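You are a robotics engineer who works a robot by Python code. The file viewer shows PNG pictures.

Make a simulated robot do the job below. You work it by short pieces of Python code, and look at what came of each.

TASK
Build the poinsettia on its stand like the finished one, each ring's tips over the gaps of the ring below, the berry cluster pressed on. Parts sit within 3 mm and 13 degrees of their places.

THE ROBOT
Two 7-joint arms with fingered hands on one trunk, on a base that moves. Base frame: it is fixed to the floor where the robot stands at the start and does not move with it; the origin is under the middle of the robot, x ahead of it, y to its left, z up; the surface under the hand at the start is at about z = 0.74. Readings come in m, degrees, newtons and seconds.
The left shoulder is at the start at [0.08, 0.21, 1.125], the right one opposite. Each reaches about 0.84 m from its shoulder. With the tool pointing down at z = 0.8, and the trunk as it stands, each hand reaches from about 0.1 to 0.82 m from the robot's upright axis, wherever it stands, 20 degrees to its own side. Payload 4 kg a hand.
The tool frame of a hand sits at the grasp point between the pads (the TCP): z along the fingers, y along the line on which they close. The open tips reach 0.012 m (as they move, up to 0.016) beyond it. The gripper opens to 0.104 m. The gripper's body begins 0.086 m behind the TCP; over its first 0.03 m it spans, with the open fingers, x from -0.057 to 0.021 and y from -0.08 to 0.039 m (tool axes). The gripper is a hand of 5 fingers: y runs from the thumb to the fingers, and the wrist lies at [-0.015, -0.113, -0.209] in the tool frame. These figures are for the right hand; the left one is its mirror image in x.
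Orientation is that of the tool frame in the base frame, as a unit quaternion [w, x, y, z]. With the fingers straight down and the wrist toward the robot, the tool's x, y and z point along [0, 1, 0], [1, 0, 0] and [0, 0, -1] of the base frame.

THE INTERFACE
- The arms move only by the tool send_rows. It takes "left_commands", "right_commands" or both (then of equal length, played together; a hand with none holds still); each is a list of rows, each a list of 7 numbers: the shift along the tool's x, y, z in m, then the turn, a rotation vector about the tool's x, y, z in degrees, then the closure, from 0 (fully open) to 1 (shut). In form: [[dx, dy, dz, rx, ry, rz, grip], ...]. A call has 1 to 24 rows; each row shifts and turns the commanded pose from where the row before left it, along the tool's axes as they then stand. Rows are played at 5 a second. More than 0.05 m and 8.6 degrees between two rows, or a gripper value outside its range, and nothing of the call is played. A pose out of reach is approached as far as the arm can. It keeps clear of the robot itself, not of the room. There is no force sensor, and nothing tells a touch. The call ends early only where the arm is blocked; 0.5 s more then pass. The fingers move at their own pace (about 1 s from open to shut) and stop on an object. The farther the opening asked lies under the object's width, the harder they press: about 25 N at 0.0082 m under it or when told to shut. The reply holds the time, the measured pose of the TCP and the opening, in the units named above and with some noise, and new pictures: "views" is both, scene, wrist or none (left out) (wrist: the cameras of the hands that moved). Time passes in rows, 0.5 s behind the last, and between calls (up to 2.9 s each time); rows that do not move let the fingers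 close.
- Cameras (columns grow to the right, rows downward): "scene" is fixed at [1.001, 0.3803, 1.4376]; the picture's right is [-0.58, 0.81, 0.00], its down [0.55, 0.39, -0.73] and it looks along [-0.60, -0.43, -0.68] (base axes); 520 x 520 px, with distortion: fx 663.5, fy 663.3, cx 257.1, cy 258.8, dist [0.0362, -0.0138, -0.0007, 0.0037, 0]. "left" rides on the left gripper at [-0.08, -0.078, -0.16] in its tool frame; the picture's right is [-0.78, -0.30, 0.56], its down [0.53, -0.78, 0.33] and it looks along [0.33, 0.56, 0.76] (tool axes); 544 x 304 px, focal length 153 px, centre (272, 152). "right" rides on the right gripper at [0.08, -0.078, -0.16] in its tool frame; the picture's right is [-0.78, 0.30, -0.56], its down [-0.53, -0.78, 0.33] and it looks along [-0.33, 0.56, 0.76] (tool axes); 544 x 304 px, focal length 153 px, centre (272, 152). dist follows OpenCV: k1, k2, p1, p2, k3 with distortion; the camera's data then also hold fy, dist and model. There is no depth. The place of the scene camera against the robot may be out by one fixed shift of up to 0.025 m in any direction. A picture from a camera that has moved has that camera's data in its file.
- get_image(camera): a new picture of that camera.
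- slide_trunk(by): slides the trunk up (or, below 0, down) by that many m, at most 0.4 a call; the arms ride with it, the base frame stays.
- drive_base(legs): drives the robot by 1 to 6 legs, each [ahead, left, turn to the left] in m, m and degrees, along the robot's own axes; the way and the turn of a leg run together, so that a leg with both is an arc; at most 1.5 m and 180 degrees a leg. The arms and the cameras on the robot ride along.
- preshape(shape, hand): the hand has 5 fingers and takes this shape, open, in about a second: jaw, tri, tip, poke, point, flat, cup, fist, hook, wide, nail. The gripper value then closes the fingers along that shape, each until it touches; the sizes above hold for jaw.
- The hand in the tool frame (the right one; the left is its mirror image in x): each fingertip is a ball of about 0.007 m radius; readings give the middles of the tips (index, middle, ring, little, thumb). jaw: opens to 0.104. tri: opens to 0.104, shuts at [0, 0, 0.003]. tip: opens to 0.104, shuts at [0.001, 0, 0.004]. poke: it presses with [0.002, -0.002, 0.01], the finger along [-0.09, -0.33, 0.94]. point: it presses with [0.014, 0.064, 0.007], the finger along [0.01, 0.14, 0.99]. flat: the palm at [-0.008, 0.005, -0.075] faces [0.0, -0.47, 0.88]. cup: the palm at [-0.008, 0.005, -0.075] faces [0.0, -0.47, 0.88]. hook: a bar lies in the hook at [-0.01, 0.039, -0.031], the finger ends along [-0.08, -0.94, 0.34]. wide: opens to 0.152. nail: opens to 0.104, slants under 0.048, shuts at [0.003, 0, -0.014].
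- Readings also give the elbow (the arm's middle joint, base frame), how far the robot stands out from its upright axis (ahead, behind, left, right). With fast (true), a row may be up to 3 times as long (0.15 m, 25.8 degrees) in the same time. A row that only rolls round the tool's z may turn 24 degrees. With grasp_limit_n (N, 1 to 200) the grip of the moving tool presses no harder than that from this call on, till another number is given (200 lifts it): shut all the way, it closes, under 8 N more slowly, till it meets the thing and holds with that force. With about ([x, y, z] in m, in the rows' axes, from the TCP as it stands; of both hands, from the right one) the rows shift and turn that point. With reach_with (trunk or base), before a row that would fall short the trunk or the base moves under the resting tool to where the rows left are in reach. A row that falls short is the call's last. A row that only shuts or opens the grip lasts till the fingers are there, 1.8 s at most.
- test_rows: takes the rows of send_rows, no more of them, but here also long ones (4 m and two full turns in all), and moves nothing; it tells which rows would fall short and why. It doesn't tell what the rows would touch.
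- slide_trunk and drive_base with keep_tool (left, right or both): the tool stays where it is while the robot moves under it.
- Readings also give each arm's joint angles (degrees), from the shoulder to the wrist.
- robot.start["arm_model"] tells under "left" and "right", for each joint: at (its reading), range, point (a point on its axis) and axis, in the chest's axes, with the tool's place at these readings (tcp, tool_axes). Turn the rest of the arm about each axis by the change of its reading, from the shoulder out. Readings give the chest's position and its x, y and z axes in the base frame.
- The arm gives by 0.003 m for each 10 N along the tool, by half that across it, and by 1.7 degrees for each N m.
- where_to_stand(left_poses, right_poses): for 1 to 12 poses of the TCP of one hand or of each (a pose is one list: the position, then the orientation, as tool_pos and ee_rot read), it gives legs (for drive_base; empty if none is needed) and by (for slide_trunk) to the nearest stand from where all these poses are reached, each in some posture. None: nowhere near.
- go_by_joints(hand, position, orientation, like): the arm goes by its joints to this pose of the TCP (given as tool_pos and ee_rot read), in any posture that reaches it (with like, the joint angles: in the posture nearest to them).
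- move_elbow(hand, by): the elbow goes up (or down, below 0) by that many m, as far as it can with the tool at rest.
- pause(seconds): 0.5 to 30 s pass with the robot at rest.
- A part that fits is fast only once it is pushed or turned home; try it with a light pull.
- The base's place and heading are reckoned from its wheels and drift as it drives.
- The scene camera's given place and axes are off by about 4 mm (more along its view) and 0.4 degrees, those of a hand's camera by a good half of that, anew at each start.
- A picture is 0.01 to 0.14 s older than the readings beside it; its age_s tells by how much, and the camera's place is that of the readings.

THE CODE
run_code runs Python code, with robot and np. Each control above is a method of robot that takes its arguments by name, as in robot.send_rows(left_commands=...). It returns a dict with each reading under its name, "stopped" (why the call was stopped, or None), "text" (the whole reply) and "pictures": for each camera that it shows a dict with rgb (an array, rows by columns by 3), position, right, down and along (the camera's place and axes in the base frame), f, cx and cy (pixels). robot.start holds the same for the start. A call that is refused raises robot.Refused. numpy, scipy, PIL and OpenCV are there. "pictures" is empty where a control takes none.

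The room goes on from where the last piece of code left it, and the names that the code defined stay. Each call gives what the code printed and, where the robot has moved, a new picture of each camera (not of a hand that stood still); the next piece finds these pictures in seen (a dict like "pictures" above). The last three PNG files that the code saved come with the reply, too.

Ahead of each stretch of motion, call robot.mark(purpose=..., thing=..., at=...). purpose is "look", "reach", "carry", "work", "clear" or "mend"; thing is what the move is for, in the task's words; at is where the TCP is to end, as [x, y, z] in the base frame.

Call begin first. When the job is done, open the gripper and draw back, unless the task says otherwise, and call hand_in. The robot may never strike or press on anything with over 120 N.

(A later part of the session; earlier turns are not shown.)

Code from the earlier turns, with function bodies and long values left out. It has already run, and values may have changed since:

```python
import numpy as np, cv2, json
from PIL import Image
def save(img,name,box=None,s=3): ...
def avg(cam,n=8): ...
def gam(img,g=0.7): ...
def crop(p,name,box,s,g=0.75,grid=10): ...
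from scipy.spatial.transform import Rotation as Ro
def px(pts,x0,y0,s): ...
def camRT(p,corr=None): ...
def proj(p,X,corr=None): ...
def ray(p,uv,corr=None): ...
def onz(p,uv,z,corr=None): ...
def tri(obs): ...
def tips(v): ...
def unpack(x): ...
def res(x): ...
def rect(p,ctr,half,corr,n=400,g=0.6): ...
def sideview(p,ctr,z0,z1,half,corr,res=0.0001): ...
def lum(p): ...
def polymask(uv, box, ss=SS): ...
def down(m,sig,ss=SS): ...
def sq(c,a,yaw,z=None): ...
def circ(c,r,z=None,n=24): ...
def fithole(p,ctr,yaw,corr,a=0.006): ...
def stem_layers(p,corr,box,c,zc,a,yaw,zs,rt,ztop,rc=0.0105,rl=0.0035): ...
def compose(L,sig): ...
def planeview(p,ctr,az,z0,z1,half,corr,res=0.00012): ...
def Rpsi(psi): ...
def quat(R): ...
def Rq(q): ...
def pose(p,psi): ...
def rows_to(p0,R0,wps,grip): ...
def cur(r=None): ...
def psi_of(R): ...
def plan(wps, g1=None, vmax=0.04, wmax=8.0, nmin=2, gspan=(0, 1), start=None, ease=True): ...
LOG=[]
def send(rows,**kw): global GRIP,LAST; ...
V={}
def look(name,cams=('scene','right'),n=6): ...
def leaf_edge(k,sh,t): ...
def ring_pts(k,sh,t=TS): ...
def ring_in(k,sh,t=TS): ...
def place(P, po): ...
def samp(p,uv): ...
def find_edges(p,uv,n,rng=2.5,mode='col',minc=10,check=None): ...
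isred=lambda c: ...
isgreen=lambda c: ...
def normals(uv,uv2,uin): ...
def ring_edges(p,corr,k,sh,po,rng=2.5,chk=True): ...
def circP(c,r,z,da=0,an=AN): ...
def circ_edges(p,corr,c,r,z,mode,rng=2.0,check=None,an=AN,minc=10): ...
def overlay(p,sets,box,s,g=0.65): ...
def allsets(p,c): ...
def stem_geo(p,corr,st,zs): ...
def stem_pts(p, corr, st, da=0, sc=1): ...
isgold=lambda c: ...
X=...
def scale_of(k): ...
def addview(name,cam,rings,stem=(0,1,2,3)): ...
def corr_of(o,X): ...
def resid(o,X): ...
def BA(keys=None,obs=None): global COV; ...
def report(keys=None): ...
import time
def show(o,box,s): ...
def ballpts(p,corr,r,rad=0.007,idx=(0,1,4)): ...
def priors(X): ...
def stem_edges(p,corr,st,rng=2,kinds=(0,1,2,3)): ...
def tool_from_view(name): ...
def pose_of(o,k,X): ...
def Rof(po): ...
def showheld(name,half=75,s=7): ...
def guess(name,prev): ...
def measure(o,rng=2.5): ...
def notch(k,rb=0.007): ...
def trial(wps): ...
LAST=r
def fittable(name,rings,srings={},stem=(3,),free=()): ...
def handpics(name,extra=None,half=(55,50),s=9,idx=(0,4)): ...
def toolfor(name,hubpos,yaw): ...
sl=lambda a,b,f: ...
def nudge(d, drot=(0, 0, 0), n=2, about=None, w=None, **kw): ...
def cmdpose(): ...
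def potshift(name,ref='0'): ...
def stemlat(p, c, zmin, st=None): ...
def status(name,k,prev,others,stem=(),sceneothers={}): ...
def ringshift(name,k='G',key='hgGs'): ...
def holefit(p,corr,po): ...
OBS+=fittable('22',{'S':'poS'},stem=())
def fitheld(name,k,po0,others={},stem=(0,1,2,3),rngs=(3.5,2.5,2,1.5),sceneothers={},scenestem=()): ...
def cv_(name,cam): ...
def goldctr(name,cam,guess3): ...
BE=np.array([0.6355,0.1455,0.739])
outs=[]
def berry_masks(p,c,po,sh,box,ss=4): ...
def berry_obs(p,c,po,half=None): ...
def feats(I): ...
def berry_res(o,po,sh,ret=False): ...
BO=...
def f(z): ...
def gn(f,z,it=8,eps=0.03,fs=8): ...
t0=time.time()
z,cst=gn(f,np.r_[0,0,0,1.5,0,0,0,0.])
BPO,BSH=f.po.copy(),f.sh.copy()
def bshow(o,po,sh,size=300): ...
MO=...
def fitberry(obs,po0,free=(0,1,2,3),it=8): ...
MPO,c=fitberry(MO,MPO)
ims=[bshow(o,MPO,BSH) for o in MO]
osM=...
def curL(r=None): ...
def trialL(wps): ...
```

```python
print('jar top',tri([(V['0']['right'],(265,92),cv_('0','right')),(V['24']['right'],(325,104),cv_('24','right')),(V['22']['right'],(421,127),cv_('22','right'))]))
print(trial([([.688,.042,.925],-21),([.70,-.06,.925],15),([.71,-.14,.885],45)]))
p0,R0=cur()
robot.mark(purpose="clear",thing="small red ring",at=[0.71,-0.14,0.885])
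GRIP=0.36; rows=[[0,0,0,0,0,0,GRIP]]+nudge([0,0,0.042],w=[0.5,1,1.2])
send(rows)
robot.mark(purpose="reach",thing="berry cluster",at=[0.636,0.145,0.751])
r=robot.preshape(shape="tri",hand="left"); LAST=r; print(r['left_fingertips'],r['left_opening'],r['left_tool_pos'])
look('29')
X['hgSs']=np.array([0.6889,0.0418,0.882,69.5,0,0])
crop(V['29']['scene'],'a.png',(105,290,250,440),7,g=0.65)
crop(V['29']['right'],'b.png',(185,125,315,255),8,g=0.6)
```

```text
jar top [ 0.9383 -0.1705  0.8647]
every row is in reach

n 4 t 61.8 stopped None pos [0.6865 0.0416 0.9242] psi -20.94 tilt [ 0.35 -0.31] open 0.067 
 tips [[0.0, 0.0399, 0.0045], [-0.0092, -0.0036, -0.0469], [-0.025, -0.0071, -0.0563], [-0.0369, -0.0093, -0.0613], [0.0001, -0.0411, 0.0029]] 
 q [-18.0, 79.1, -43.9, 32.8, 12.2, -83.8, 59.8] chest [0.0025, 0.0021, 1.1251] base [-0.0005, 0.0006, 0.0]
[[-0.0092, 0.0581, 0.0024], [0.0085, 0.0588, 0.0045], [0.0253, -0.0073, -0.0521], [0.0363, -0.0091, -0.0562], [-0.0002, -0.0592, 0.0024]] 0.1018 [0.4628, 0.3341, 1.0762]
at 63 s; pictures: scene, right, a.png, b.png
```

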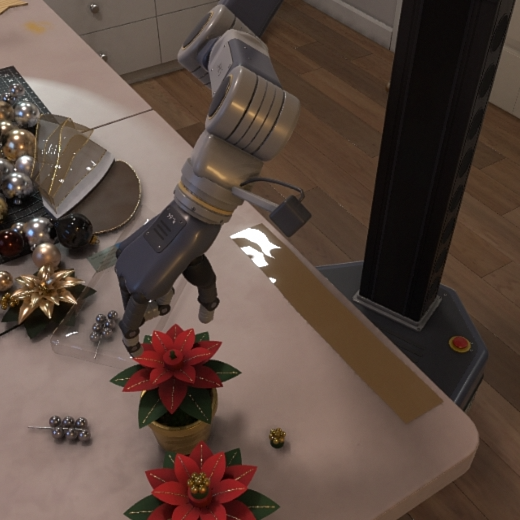

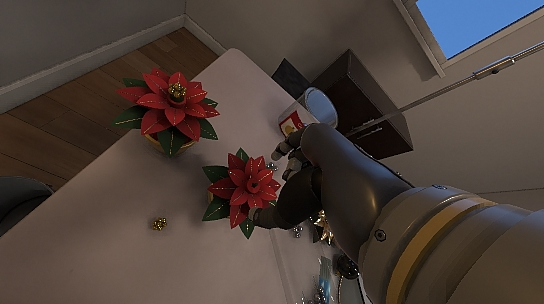

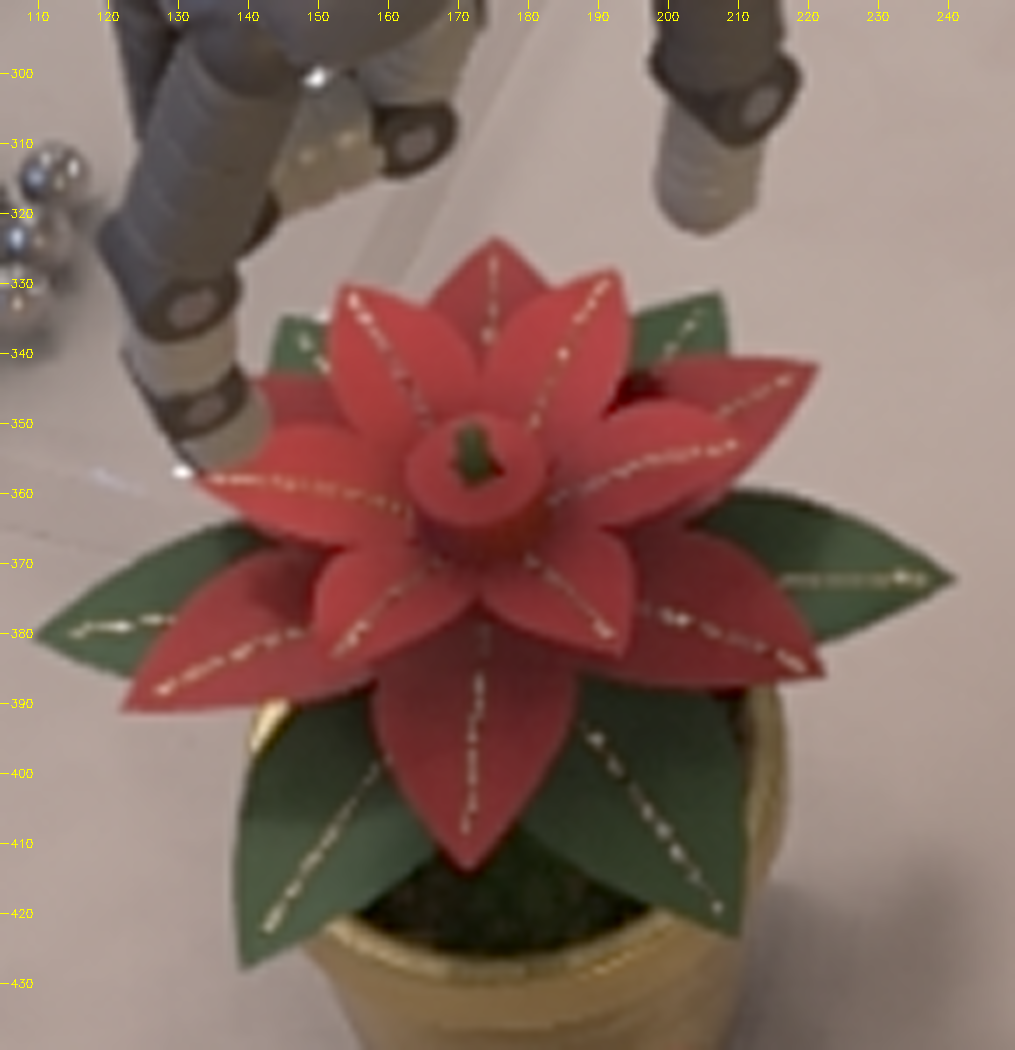

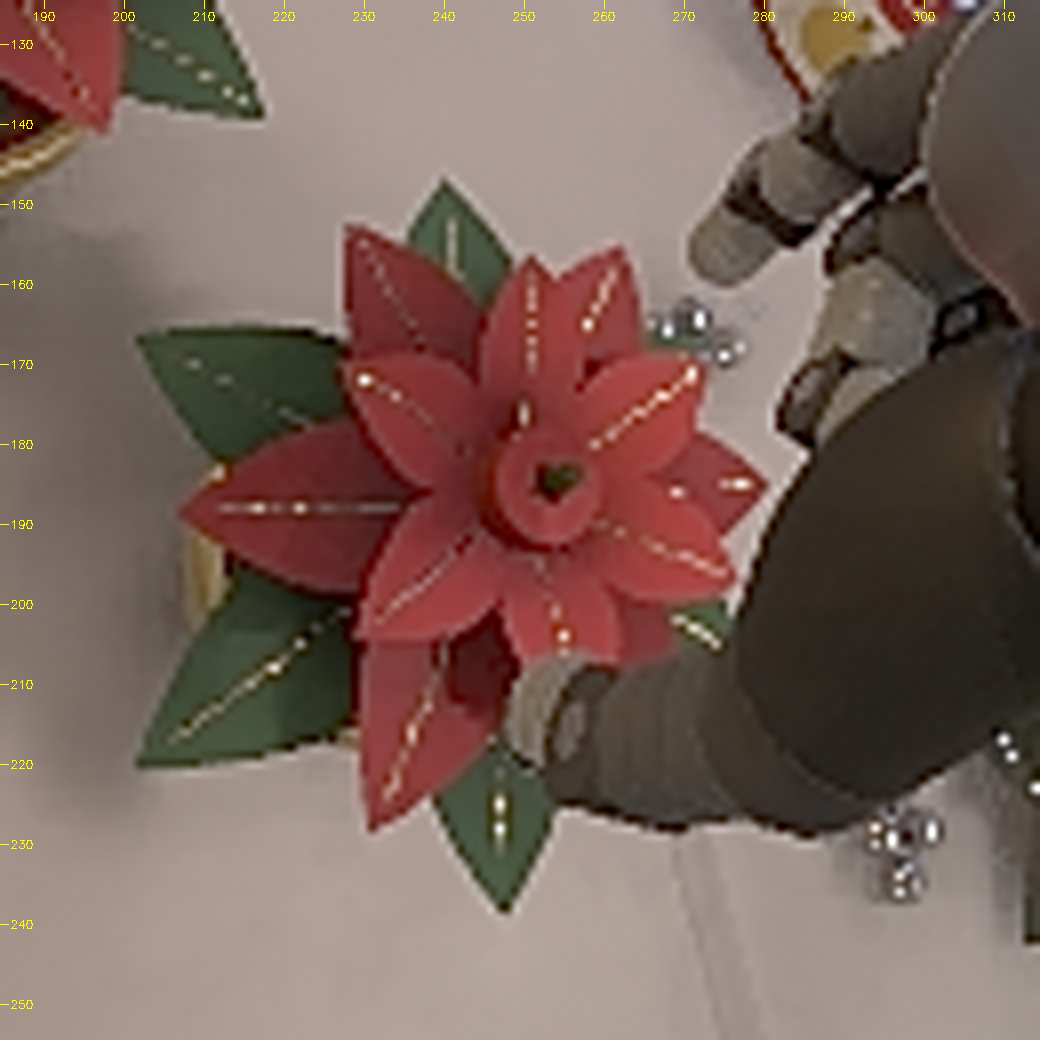

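```python
GL=0.0
def planL(wps,g1=None,**kw):
    global GRIP
    sv=GRIP; GRIP=GL
    try: return plan(wps,g1=g1,start=curL(),**kw)
    finally: GRIP=sv
def sendL(rows,right=None,**kw):
    global LAST,GL,GRIP
    if right is not None:
        n=max(len(rows),len(right)); rows=rows+[[0]*6+[rows[-1][6]]]*(n-len(rows)); right=right+[[0]*6+[right[-1][6]]]*(n-len(right)); kw['right_commands']=right; GRIP=right[-1][6]
    r=robot.send_rows(left_commands=rows,views='none',**kw); LAST=r; GL=rows[-1][6]; LOG.append(r)
    p,R=curL(); tilt=np.degrees(Ro.from_matrix(R@Rpsi(psi_of(R)).T).as_rotvec())
    print('n',len(rows),'t',r['t'],'stopped',r['stopped'],'pos',p,'psi %.2f'%psi_of(R),'tilt',tilt[:2].round(2),'open',r['left_opening'],'\n tips',r['left_fingertips'],'\n q',r['left_joint angles'],'right',r['right_tool_pos'],'chest',r['chest position'])
    return r
rr=plan([([0.697,-0.05,0.925],Rpsi(12)),([0.71,-0.14,0.885],Rpsi(45))])
rl=planL([([0.55,0.25,0.96],Rpsi(-4)),([0.622,0.166,0.85],Rpsi(-8)),([BPO[0],BPO[1]+0.001,0.783],Rpsi(-9))],g1=0.66,vmax=0.036)
print(len(rr),len(rl))
robot.mark(purpose="reach",thing="berry cluster",at=[float(BPO[0]),float(BPO[1]),0.751])
sendL(rl,rr)
look('30',('scene','left','right'))
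crop(V['30']['left'],'a.png',(215,115,345,245),8,g=0.6)
```

```text
9 11
n 11 t 66.0 stopped None pos [0.6325 0.1448 0.7854] psi -8.92 tilt [-0.07  0.09] open 0.0341 
 tips [[-0.0095, 0.0249, 0.0042], [0.0094, 0.0242, 0.0036], [0.0248, -0.0072, -0.0546], [0.0366, -0.008, -0.0618], [-0.0001, -0.0262, 0.0025]] 
 q [30.9, 55.3, -68.6, 73.1, 34.4, -63.2, 26.9] right [0.711, -0.1408, 0.8839] chest [0.0048, 0.0008, 1.1243]
at 66 s; pictures: scene, right, left, a.png
```

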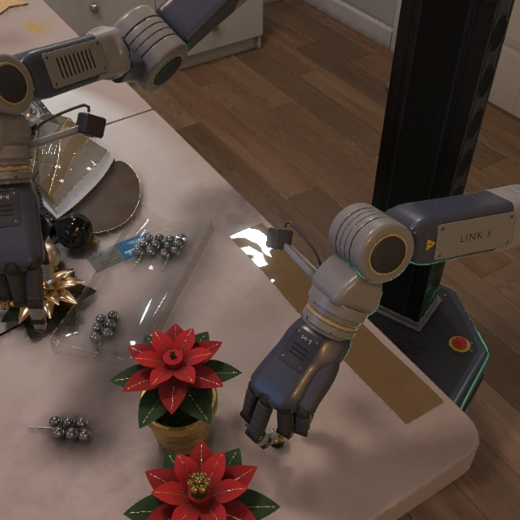

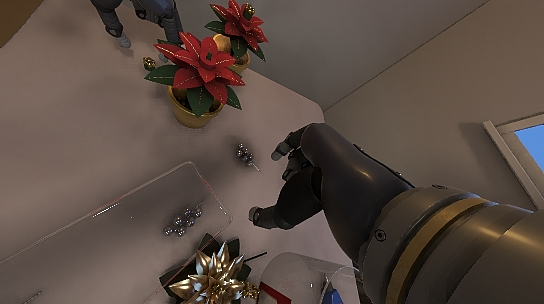

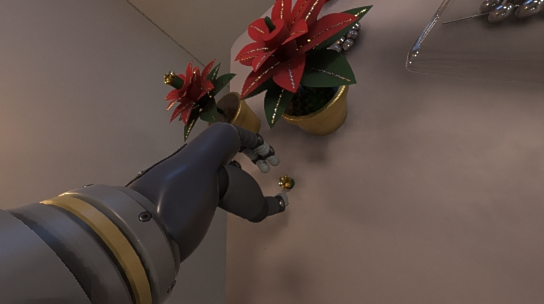

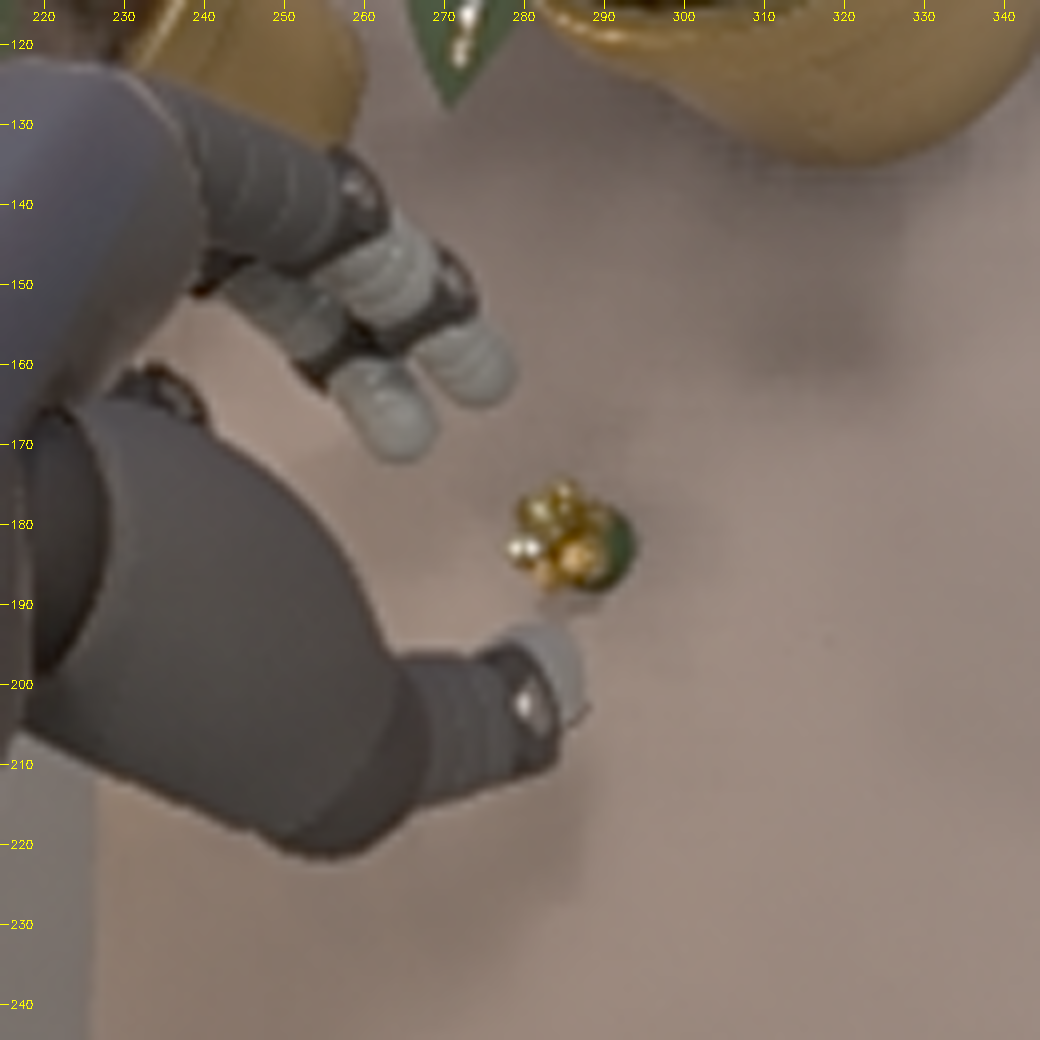

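```python
class MultiRings(dict): pass
def landmarks(name,cam):
    X.setdefault('v_'+name+cam,np.zeros(6))
    return [dict(view=name,cam=cam,rings=rg,stem=(),p=V[name][cam],nohole='GBS') for rg in ({'G':'hgGs','B':'hgBs'},{'G':'hgMG','B':'hgMB'})]
def register(name,cam,rngs=(3,2,1.5),free=()):
    os_=landmarks(name,cam)
    for rng in rngs:
        for o in os_: measure(o,rng)
        BA(['v_'+name+cam]+list(free),os_)
    report(['v_'+name+cam]); print([(len(resid(o,X)),np.median(abs(resid(o,X))).round(2)) for o in os_ if len(resid(o,X))])
    V[name]['obs'+cam]=os_; return os_
o29=register('29','right'); o30r=register('30','right'); o30l=register('30','left',(4,3,2,1.5))
sc30=dict(view='30',cam='scene',rings={'G':'hgGs','B':'hgBs'},stem=(),p=V['30']['scene'],nohole='GBS'); measure(sc30,1.5)
BA(['c_left','v_0left','v_30left','v_30right','v_29right','hgGs','hgBs'],[OBS[1]]+o30l+o30r+o29+[sc30]); report(['c_left','v_30left','v_30right','hgGs','hgBs'])
CAML=np.array([-0.08,-0.078,-0.16])
RCL=Ro.from_matrix([curL(V[n]['r'])[1].T@camRT(V[n]['left'])[0] for n in ('0','30')]).mean().as_matrix()
def toolL(name):
    Rc,t=camRT(V[name]['left'],X['v_'+name+'left']); Rt=Rc@RCL.T; return t-Rt@CAML,Rt
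P_,R_=toolL('30'); print(P_,curL()[0],'berry in tool',R_.T@(BPO[:3]-P_))
bo=berry_obs(V['30']['left'],cv_('30','left'),BPO); po,c=fitberry([bo],BPO,(0,1)); print('berry from left view',po,R_.T@(po[:3]-P_))
def ballsL(name,cam):
    P_,R_=toolL(name); r=dict(right_tool_pos=P_,right_ee_rot=quat(R_),right_fingertips=V[name]['r']['left_fingertips'])
    return ballpts(V[name][cam],cv_(name,cam),r)
def berrypts(po): 
    a=np.radians(60*np.arange(6)); return place(np.r_[circ([0,0,0],BSH[0],0.0),np.c_[BSH[2]*np.cos(a),BSH[2]*np.sin(a),np.full(6,BSH[3])],[[0,0,BSH[5]]]],po)
def showL(name,po,cams=('left','right','scene'),half=40,s=9):
    outs=[]
    for cam in cams:
        p=V[name][cam]; u=proj(p,po[:3]+[0,0,0.012],cv_(name,cam))[0].astype(int); u=np.maximum(u,half)
        st=X['st']; S=[(ballsL(name,cam),(255,0,255)),(proj(p,berrypts(po),cv_(name,cam)),(255,255,0))]
        outs.append(overlay(p,S,(u[0]-half,u[1]-half,u[0]+half,u[1]+half),s,0.55))
    return np.hstack(outs)
Image.fromarray(showL('30',BPO,half=35,s=7)).save('a.png')
Image.fromarray(show(o30l[0],(220,0,390,140),7)).save('b.png')
Image.fromarray(show(o30r[0],(135,10,260,130),8)).save('c.png')
```

```text
v_29right [-1.0584  0.3059 -0.0219 -0.002  -0.075   0.0269] +- [0.2503 0.2832 0.1796 0.0586 0.0608 0.0361]
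[(104, np.float64(0.44)), (115, np.float64(0.37))]
v_30right [ 0.5568 -0.1808  1.4494 -0.0856  0.0564 -0.0337] +- [0.3018 0.2048 0.3287 0.042  0.0545 0.0466]
[(119, np.float64(0.43)), (83, np.float64(0.46))]
v_30left [-0.508  -0.1934 -0.9511 -0.0995 -0.103  -0.1036] +- [0.1522 0.1649 0.1543 0.048  0.0387 0.0419]
[(92, np.float64(0.77)), (89, np.float64(0.55))]
c_left [ 0.7914  0.3619  0.2696 -0.2609  0.0941  0.0139] +- [0.5354 0.6063 0.5316 0.0753 0.0706 0.0687]
v_30left [ 0.0895 -0.0733 -0.5688 -0.0115 -0.1005 -0.0692] +- [0.514  0.5663 0.5341 0.0652 0.0651 0.0636]
v_30right [ 0.5954 -0.3477  1.5805 -0.0827  0.0742 -0.081 ] +- [0.3188 0.2946 0.3327 0.0467 0.0567 0.0513]
hgGs [ 0.6889  0.0419  0.8538 69.7808  0.0452 -0.0258] +- [0.0001 0.0001 0.0001 0.0525 0.0849 0.1034]
hgBs [  0.6892   0.0417   0.8678 158.5805  -0.0519  -0.0354] +- [0.0001 0.0001 0.0001 0.0475 0.0712 0.0844]
[0.6323 0.1442 0.7865] [0.6325 0.1448 0.7854] berry in tool [0.0015 0.0038 0.047 ]
berry from left view [ 0.6369  0.1458  0.7395 20.903   0.      0.    ] [0.0023 0.0043 0.047 ]
at 66 s; pictures: a.png, b.png, c.png
```

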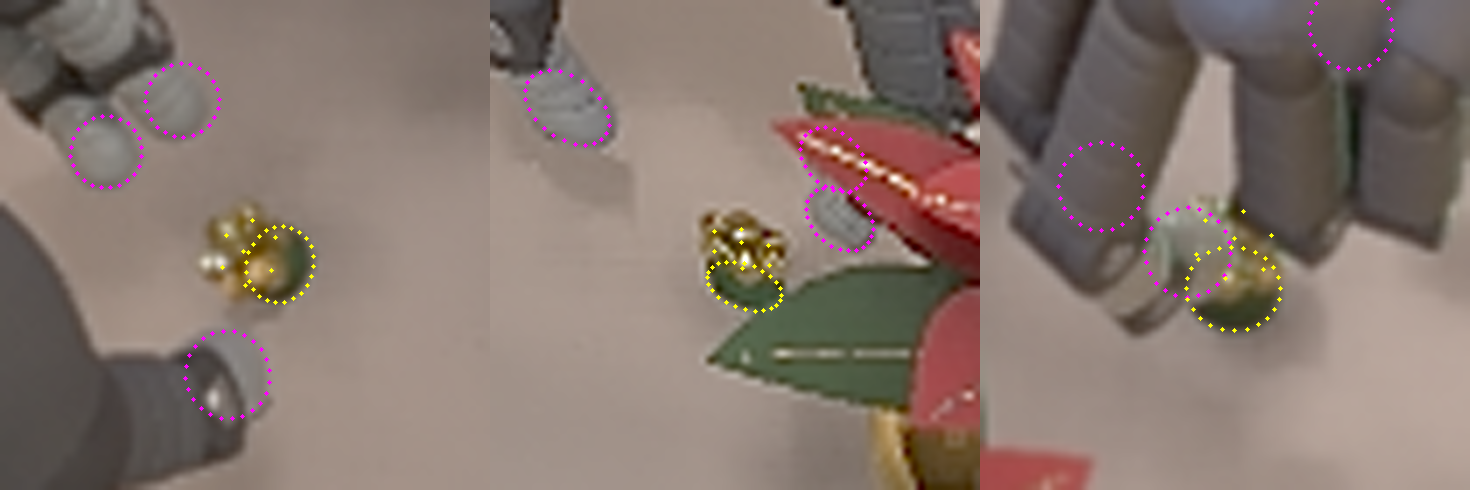

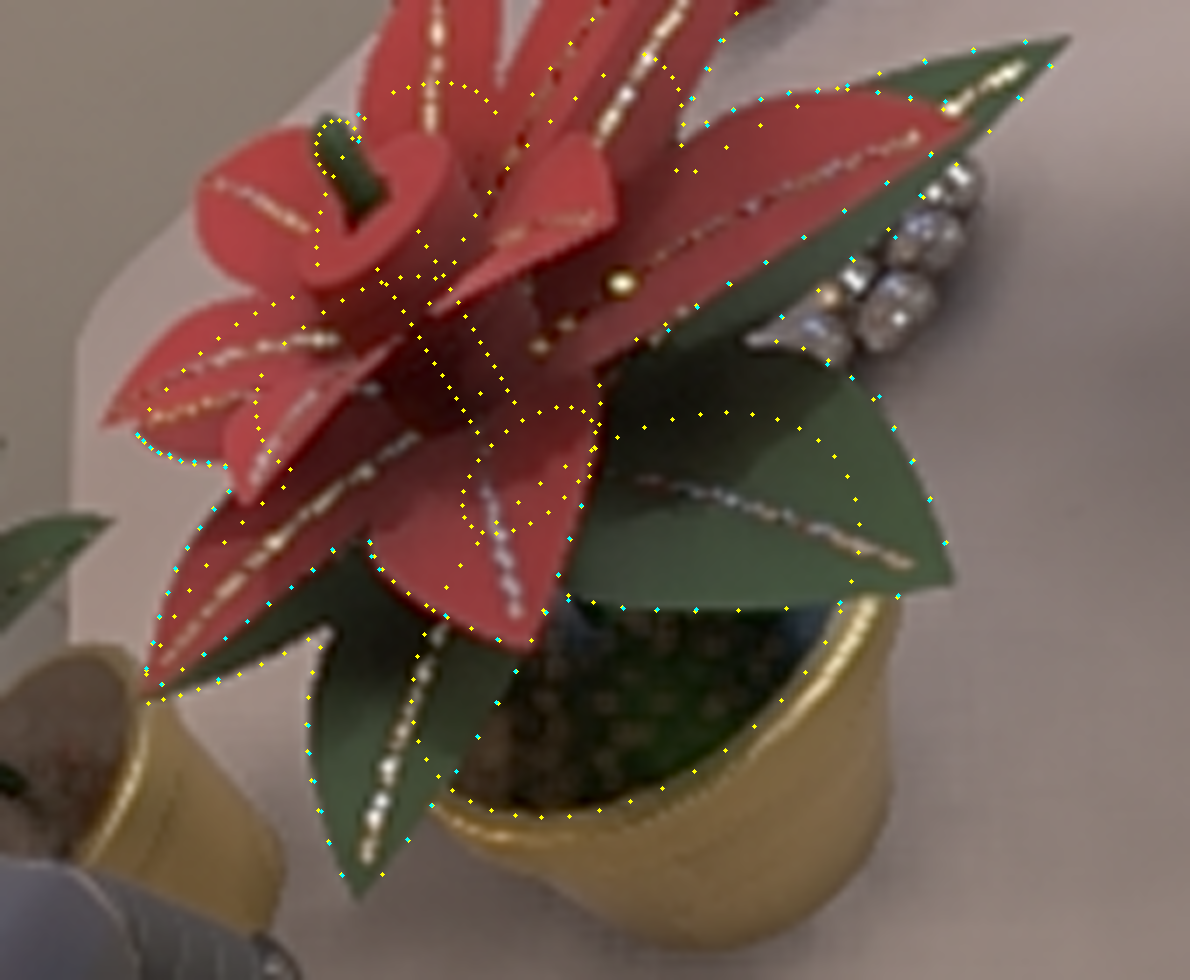

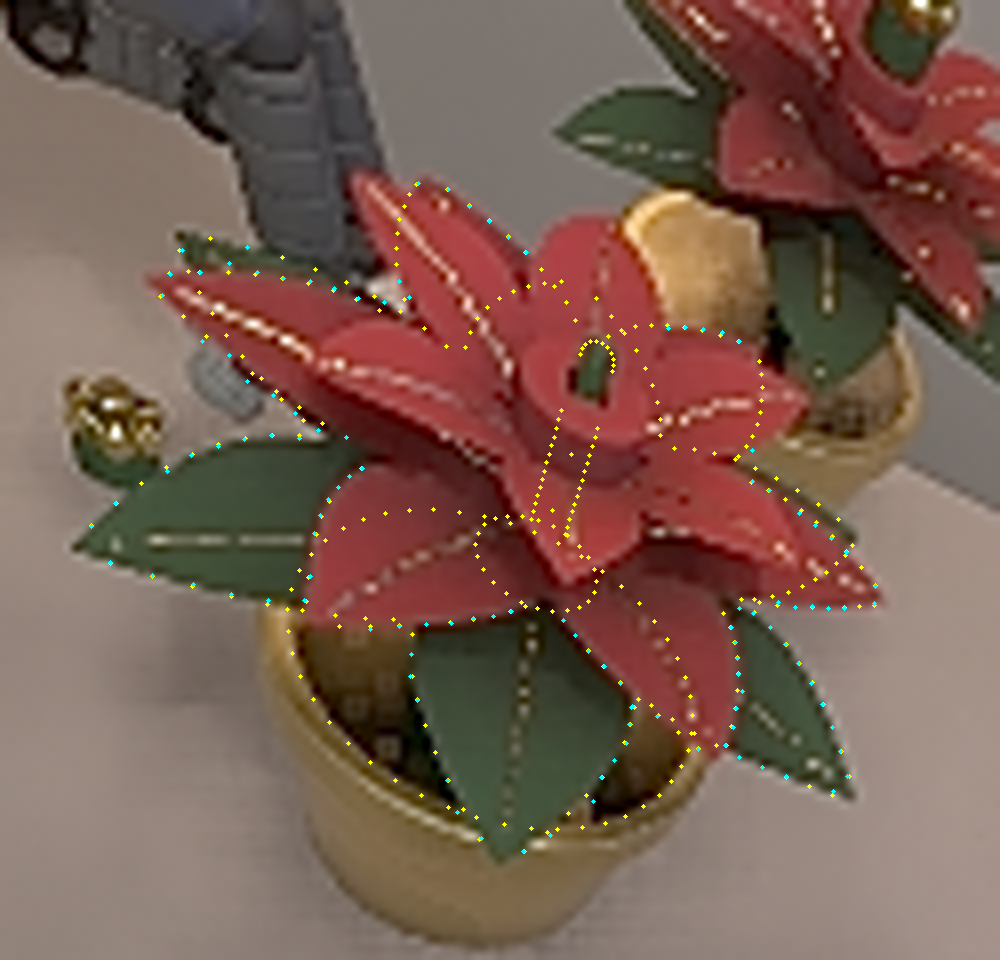

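```python
def cmdL():
    r=robot.test_rows(left_commands=[[0,0,0,0,0,0,GL]]); T=np.array(r['left fingertips at the last pose, as now bent (base frame)'])
    P_,R_=curL(); return (T-np.array(LAST['left_fingertips'])@R_.T).mean(0)
def nudgeL(d,drot=(0,0,0),n=2,about=None,w=None,g=None):
    p0,R0=curL(); a=np.zeros(3) if about is None else np.array(about); pts=[]
    w=np.array(w if w is not None else np.ones(n),float); fr=np.cumsum(w)/w.sum()
    for f_ in fr:
        R=Ro.from_rotvec(np.radians(drot)*f_).as_matrix()@R0
        pts.append((p0+R0@a+np.array(d)*f_-R@a,R))
    rows=rows_to(p0,R0,pts,GL)
    if g is not None:
        for row,f_ in zip(rows,fr): row[6]=float(GL+(g-GL)*f_)
    return rows
c0=cmdL(); print(c0,c0-toolL('30')[0])
d=np.array([0.6366,0.1458,0.7508])-c0; print(d)
robot.mark(purpose="reach",thing="berry cluster",at=[0.636,0.1456,0.751])
sendL(nudgeL(d,w=[1,1.2,0.8,0.3],g=0.72))
look('31',('scene','left','right'))
register('31','left',(3,2,1.5)); X['v_31right']=X['v_30right'].copy(); register('31','right')
P_,R_=toolL('31'); print(P_,curL()[0],'berry in tool',R_.T@(BPO[:3]-P_),'cmd-tool',cmdL()-P_)
Image.fromarray(showL('31',BPO,half=28,s=8)).save('a.png')
```

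```text
[0.6359 0.1451 0.784 ] [ 0.0037  0.0009 -0.0025]
[ 0.0007  0.0007 -0.0332]
n 4 t 67.3 stopped None pos [0.634  0.1466 0.7517] psi -8.92 tilt [-0.07  0.09] open 0.0285 
 tips [[-0.0095, 0.0217, 0.0039], [0.0094, 0.022, 0.0036], [0.0248, -0.0072, -0.0546], [0.0361, -0.0072, -0.0618], [-0.0005, -0.0218, 0.0034]] 
 q [30.6, 53.0, -70.4, 68.9, 33.2, -57.9, 26.4] right [0.711, -0.1408, 0.8842] chest [0.0029, 0.0011, 1.1241]
v_31left [ 0.5035  0.248   0.1641  0.0941 -0.1246 -0.0255] +- [0.1186 0.1828 0.1417 0.0476 0.0357 0.0474]
[(59, np.float64(0.43)), (89, np.float64(0.67))]
v_31right [ 0.5143 -0.3603  1.7372 -0.0778  0.1073 -0.0723] +- [0.2995 0.2023 0.3281 0.0426 0.0549 0.0461]
[(117, np.float64(0.31)), (84, np.float64(0.48))]
[0.635  0.1465 0.7517] [0.634  0.1466 0.7517] berry in tool [-0.0012  0.0014  0.0122] cmd-tool [ 0.0014 -0.0004 -0.0006]
at 67 s; pictures: scene, left, a.png
```

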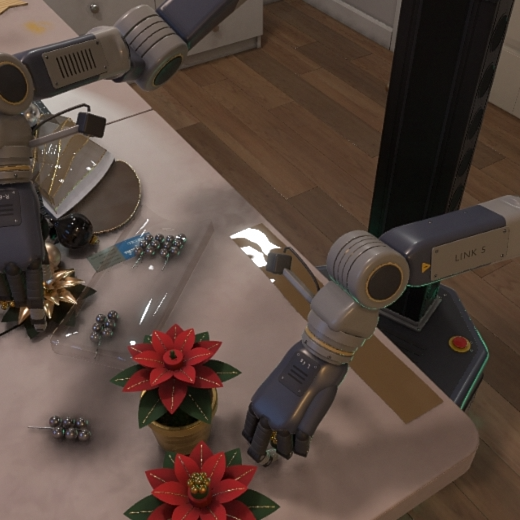

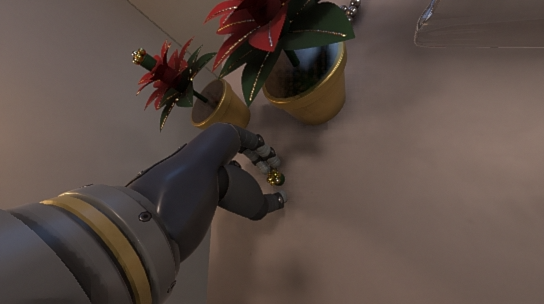

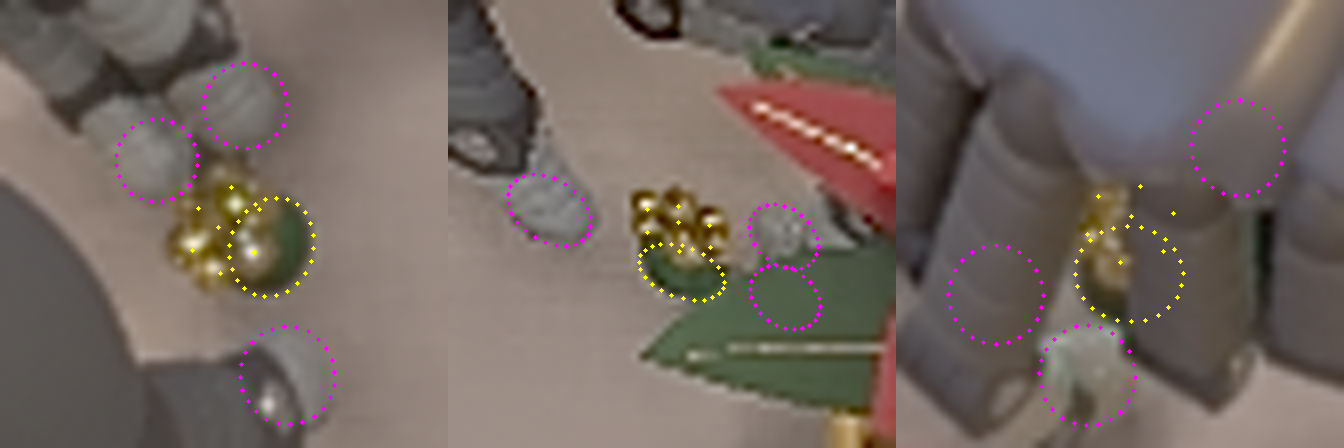

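```python
sendL([[-0.0004,0,0.0006,0,0,0,0.76],[0,0,0,0,0,0,1.0]],grasp_limit_n=12)
look('32',('scene','left','right'))
register('32','left',(3,2,1.5)); X['v_32right']=X['v_31right'].copy(); register('32','right',(2,1.5))
def feats(I):
    s=I.sum(-1)+25
    return np.stack([(I[...,0]-I[...,1])/s*300,(I[...,1]-I[...,2])/s*300,np.minimum(I@np.array([.299,.587,.114]),110)*0.35],-1)
def goldness(I):
    s=I.sum(-1)+25
    return np.clip(((I[...,1]-I[...,2])/s*300-8)/22,0,1)
P_,R_=toolL('32'); print(P_,curL()[0],'cmd-tool',cmdL()-P_)
obs=[berry_obs(V['32'][c],cv_('32',c),BPO) for c in ('left','right')]
po,c=fitberry(obs,BPO,(0,1,2,3)); print(po,R_.T@(po[:3]-P_))
po6,c=fitberry(obs,po,(0,1,2,3,4,5)); print(po6,R_.T@(po6[:3]-P_))
Image.fromarray(showL('32',po,half=24,s=10)).save('a.png')
Image.fromarray(np.hstack([bshow(o,q,BSH) for q in (po,po6) for o in obs])).save('b.png')
```

```text
n 2 t 68.4 stopped None pos [0.6362 0.1452 0.7502] psi -8.92 tilt [-0.07  0.09] open 0.0188 
 tips [[-0.0087, 0.0142, 0.003], [0.0094, 0.0141, 0.0024], [0.0249, -0.0067, -0.0627], [0.0357, -0.0072, -0.0667], [0.0003, -0.011, 0.0018]] 
 q [30.4, 53.0, -70.4, 68.7, 33.1, -57.7, 26.5] right [0.711, -0.1408, 0.884] chest [0.003, 0.0011, 1.124]
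v_32left [-0.3192 -0.6093  0.6352  0.0952 -0.0336 -0.0995] +- [0.1153 0.1741 0.1324 0.0471 0.0342 0.0474]
[(60, np.float64(0.52)), (87, np.float64(0.64))]
v_32right [ 0.3802 -0.2436  1.6425 -0.059   0.1138 -0.0665] +- [0.3018 0.2036 0.3268 0.042  0.0547 0.0465]
[(117, np.float64(0.32)), (83, np.float64(0.44))]
[0.6356 0.1456 0.7508] [0.6362 0.1452 0.7502] cmd-tool [ 0.0008 -0.0005 -0.0006]
[ 0.6396  0.1452  0.7401 14.5243  0.      0.    ] [0.0003 0.004  0.0107]
[ 0.64    0.1445  0.7402 13.5497 -3.4627 -2.5652] [-0.0003  0.0046  0.0105]
at 68 s; pictures: scene, left, a.png, b.png
```

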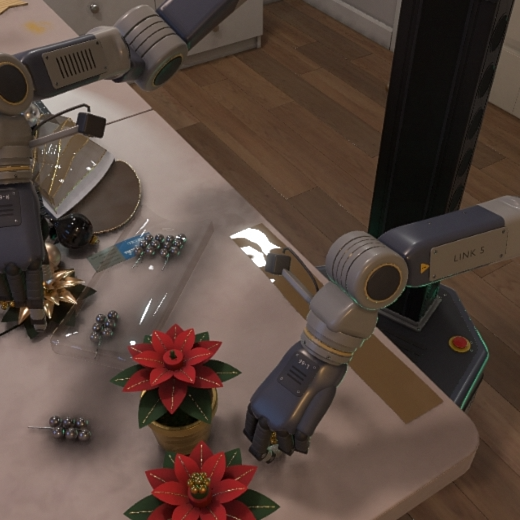

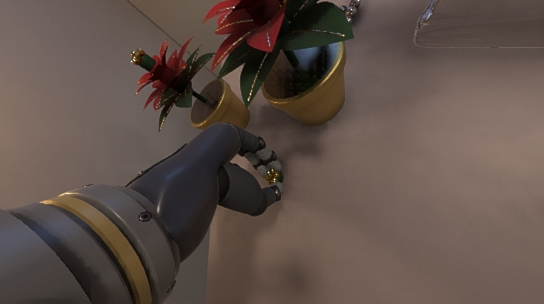

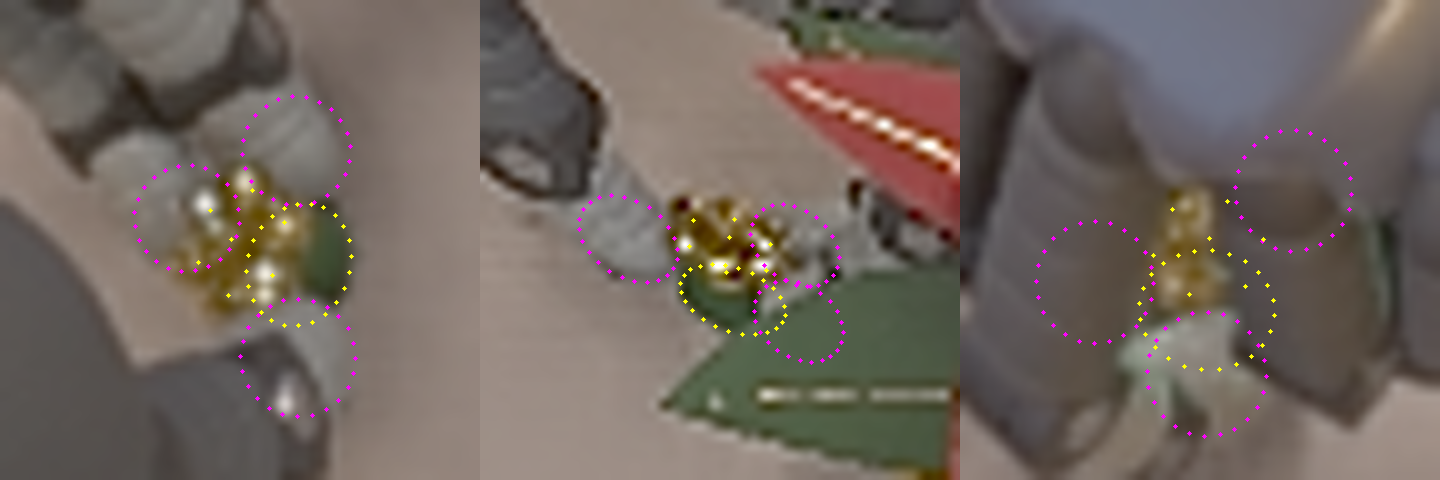

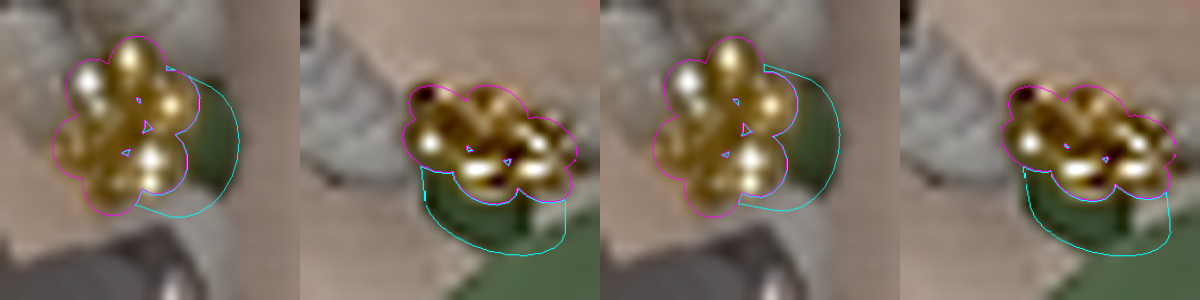

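```python
def berry_obs2(name,cam,po):
    p=V[name][cam]; c=cv_(name,cam); o=berry_obs(p,c,po); P_,R_=toolL(name); Rc,t=camRT(p,c)
    occ=np.zeros(o['I'].shape[:2]); an=np.arange(16)*np.pi/8; bc=place(np.array([[0,0,0.007]]),po)[0]
    for i in (0,1,4):
        cc=P_+R_@np.array(V[name]['r']['left_fingertips'][i])
        if np.linalg.norm((cc-t)[:2])<np.linalg.norm((bc-t)[:2])+0.004:
            d=(cc-t)/np.linalg.norm(cc-t); e1=np.cross(d,[0.1,0.2,1.]);e1/=np.linalg.norm(e1);e2=np.cross(d,e1)
            ring=0.0088*(np.outer(np.cos(an),e1)+np.outer(np.sin(an),e2)); c2=cc+R_@np.array([0,0.007*(1 if i<4 else -1),-0.012])
            occ=np.maximum(occ,down(polymask(proj(p,np.r_[cc+ring,c2+ring],c),o['box'],4),0.3,4))
    o['w']=1-0.95*occ; return o
obs=[berry_obs2('32',c,po) for c in ('left','right')]
po,c=fitberry(obs,po,(0,1,2,3)); print(po,R_.T@(po[:3]-P_))
po6,c=fitberry(obs,po,(0,1,2,3,4,5)); print(po6,R_.T@(po6[:3]-P_))
BH=R_.T@(po[:3]-P_); BR=R_.T@Rof(po)
Rt=Ro.from_euler('z',9.5,degrees=True).as_matrix()@BR.T; Pt=np.array([X['st'][0],X['st'][1],0.901])-Rt@BH; print(Pt,psi_of(Rt))
robot.mark(purpose="carry",thing="berry cluster",at=[float(Pt[0]),float(Pt[1]),0.893])
p0,R0=curL()
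rows=planL([(p0+[-0.001,0.002,0.05],sl(R0,Rt,0.1)),([0.638,0.14,0.875],sl(R0,Rt,0.4)),([0.656,0.098,0.918],sl(R0,Rt,0.75)),(Pt,Rt)],vmax=0.028)
a=np.array(rows[-1]); a1=a.copy();a1[:6]*=0.7;a2=a.copy();a2[:6]*=0.3; rows=rows[:-1]+[a1.tolist(),a2.tolist()]
sendL(rows)
def bstatus(name,prev):
    look(name,('scene','left','right'))
    register(name,'left',(3,2,1.5)); X['v_'+name+'right']=X['v_'+prev+'right'].copy(); register(name,'right',(2,1.5))
    P_,R_=toolL(name); R=R_@BR; z=R[:,2]
    po=np.r_[P_+R_@BH,np.degrees(np.arctan2(R[1,0],R[0,0])),np.degrees([-z[1],z[0]])]; pred=po.copy()
    for it in range(2):
        obs=[berry_obs2(name,c,po) for c in ('left','right')]; po,c=fitberry(obs,po,(0,1,2,3),it=5)
    po6,c=fitberry(obs,po,(0,1,2,3,4,5),it=5)
    print('tool',P_,'cmd-tool',((cmdL()-P_)*1e3).round(1))
    for nm,q in (('pred',pred),('fit4',po),('fit6',po6)): print(nm,q,'off',((q[:2]-X['st'][:2])*1e3).round(2),'in tool',R_.T@(q[:3]-P_))
    Image.fromarray(showL(name,po,half=24,s=10)).save('a.png')
    Image.fromarray(np.hstack([bshow(o,q,BSH) for q in (po,po6) for o in obs])).save('b.png')
    V[name]['po']=po; V[name]['po6']=po6
bstatus('33','32')
```

```text
[ 0.6394  0.1455  0.7397 13.6107  0.      0.    ] [0.0006 0.0038 0.0111]
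[ 0.6397  0.1456  0.7399 14.0504  1.3208 -1.9679] [0.0007 0.0041 0.0109]
[0.685  0.0421 0.9121] -13.012814745123196
n 11 t 70.9 stopped None pos [0.6855 0.0429 0.9123] psi -13.07 tilt [ 0.21 -0.27] open 0.014 
 tips [[-0.0085, 0.014, 0.0039], [0.0091, 0.0133, 0.0029], [0.0253, -0.0037, -0.0668], [0.0368, -0.0044, -0.0703], [-0.0003, -0.0109, 0.0026]] 
 q [9.7, 74.8, -60.2, 56.5, 43.6, -71.0, 26.1] right [0.711, -0.1411, 0.8839] chest [0.0033, 0.0007, 1.1242]
v_33left [ 0.0869 -0.5235  1.2204  0.0283  0.0588 -0.0872] +- [0.29   0.291  0.2899 0.067  0.0637 0.0573]
[(110, np.float64(0.6)), (12, np.float64(0.91))]
v_33right [ 0.8133 -0.0838  1.2233 -0.0793  0.0576 -0.0633] +- [0.3047 0.2079 0.3267 0.0428 0.0551 0.0473]
[(117, np.float64(0.4)), (63, np.float64(0.46))]
tool [0.686  0.0426 0.9117] cmd-tool [-1.7 -0.7  0.1]
pred [ 0.6899  0.0423  0.9006  9.3275  0.2526 -0.0308] off [0.97 0.51] in tool [0.0006 0.0038 0.0111]
fit4 [ 0.6888  0.0419  0.9013  5.5134  0.2526 -0.0308] off [-0.12  0.08] in tool [-0.0001  0.0028  0.0104]
fit6 [ 0.6892  0.0418  0.9017  5.8221  2.0041 -3.4898] off [0.29 0.01] in tool [-0.0001  0.0033  0.01  ]
at 71 s; pictures: scene, left, a.png, b.png
```

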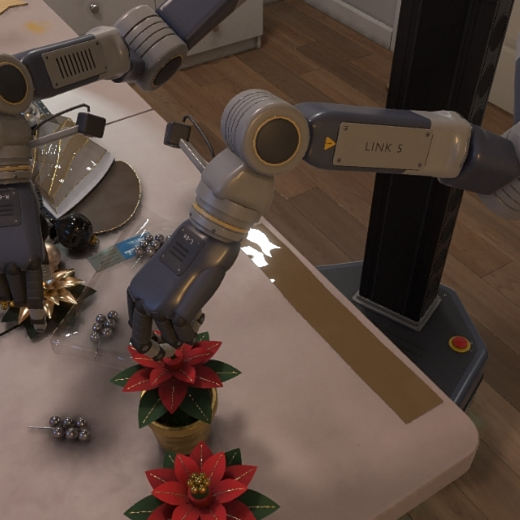

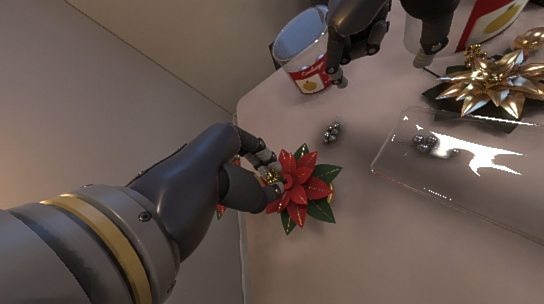

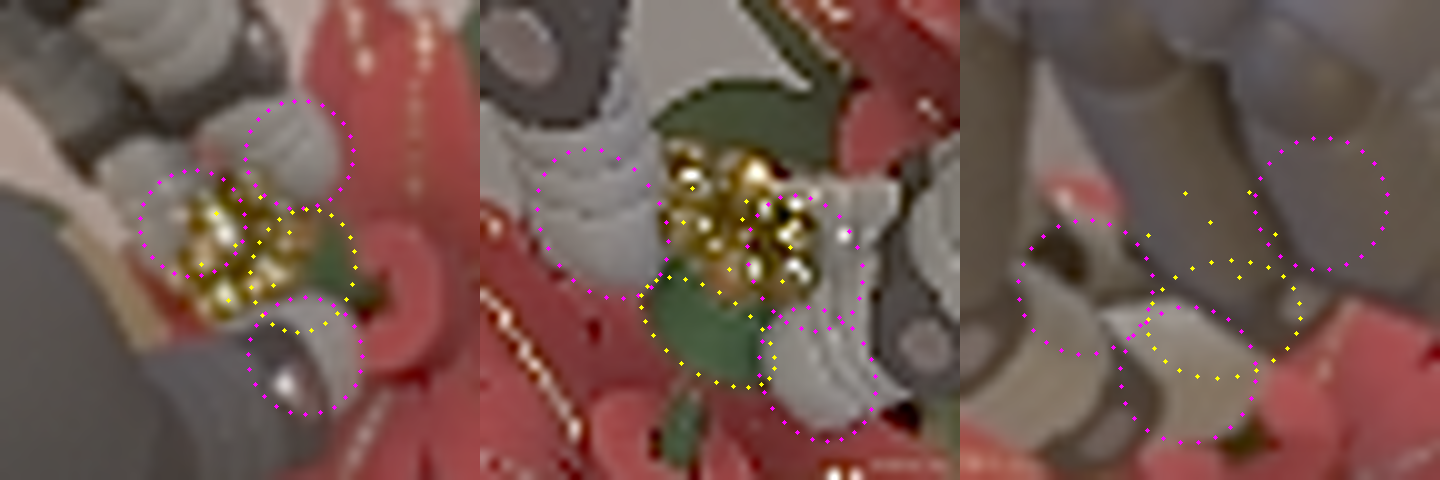

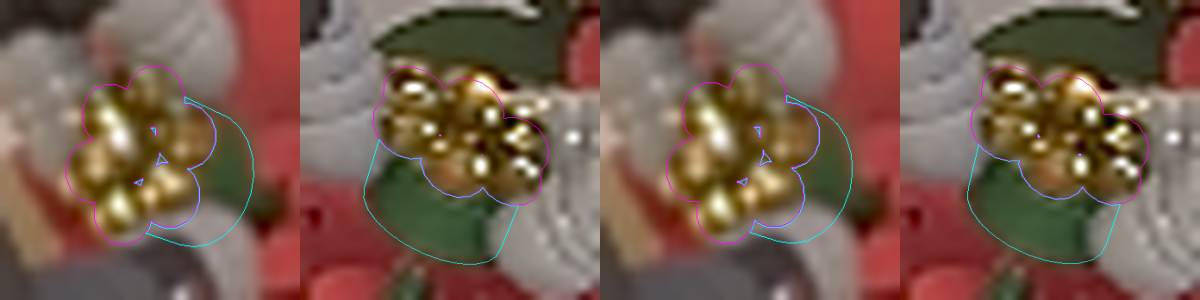

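```python
P_,R_=toolL('33'); po=(V['33']['po']+V['33']['po6'])/2; BH=R_.T@(po[:3]-P_); BR=R_.T@Rof(po)
sendL(nudgeL([0.0016,0.0,-0.0072],drot=(-1.0,1.5,2.5),about=BH,w=[1,1,0.5]))
bstatus('34','33')
```

```text
n 3 t 71.9 stopped None pos [0.6873 0.0413 0.9041] psi -10.88 tilt [-0.84  1.38] open 0.0129 
 tips [[-0.0085, 0.014, 0.0039], [0.0089, 0.0125, 0.0048], [0.0253, -0.0037, -0.0668], [0.0368, -0.0044, -0.0703], [-0.0003, -0.0109, 0.0026]] 
 q [8.6, 74.7, -59.8, 54.1, 43.6, -71.1, 27.8] right [0.7111, -0.1411, 0.8839] chest [0.0051, 0.0003, 1.1252]
v_34left [-0.3312  0.1664 -0.2551  0.0485 -0.0462  0.0281] +- [0.292  0.2945 0.3092 0.0681 0.0684 0.0571]
[(109, np.float64(0.46)), (9, np.float64(1.84))]
v_34right [ 0.6193  0.0142  1.2495 -0.0762  0.0857 -0.0295] +- [0.305  0.2084 0.3276 0.0432 0.0555 0.0488]
[(112, np.float64(0.38)), (63, np.float64(0.52))]
tool [0.6877 0.0406 0.9051] cmd-tool [-1.3  1.1 -0.6]
pred [ 0.6905  0.0398  0.8949  7.9712  0.2474 -0.3626] off [ 1.59 -2.06] in tool [-0.0001  0.0031  0.0102]
fit4 [ 0.6911  0.0402  0.8937  9.3725  0.2474 -0.3626] off [ 2.21 -1.66] in tool [0.0004 0.0036 0.0113]
fit6 [ 0.6912  0.0401  0.8936  8.9259 -0.8332 -0.6453] off [ 2.35 -1.77] in tool [0.0004 0.0038 0.0115]
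at 72 s; pictures: scene, left, a.png, b.png
```

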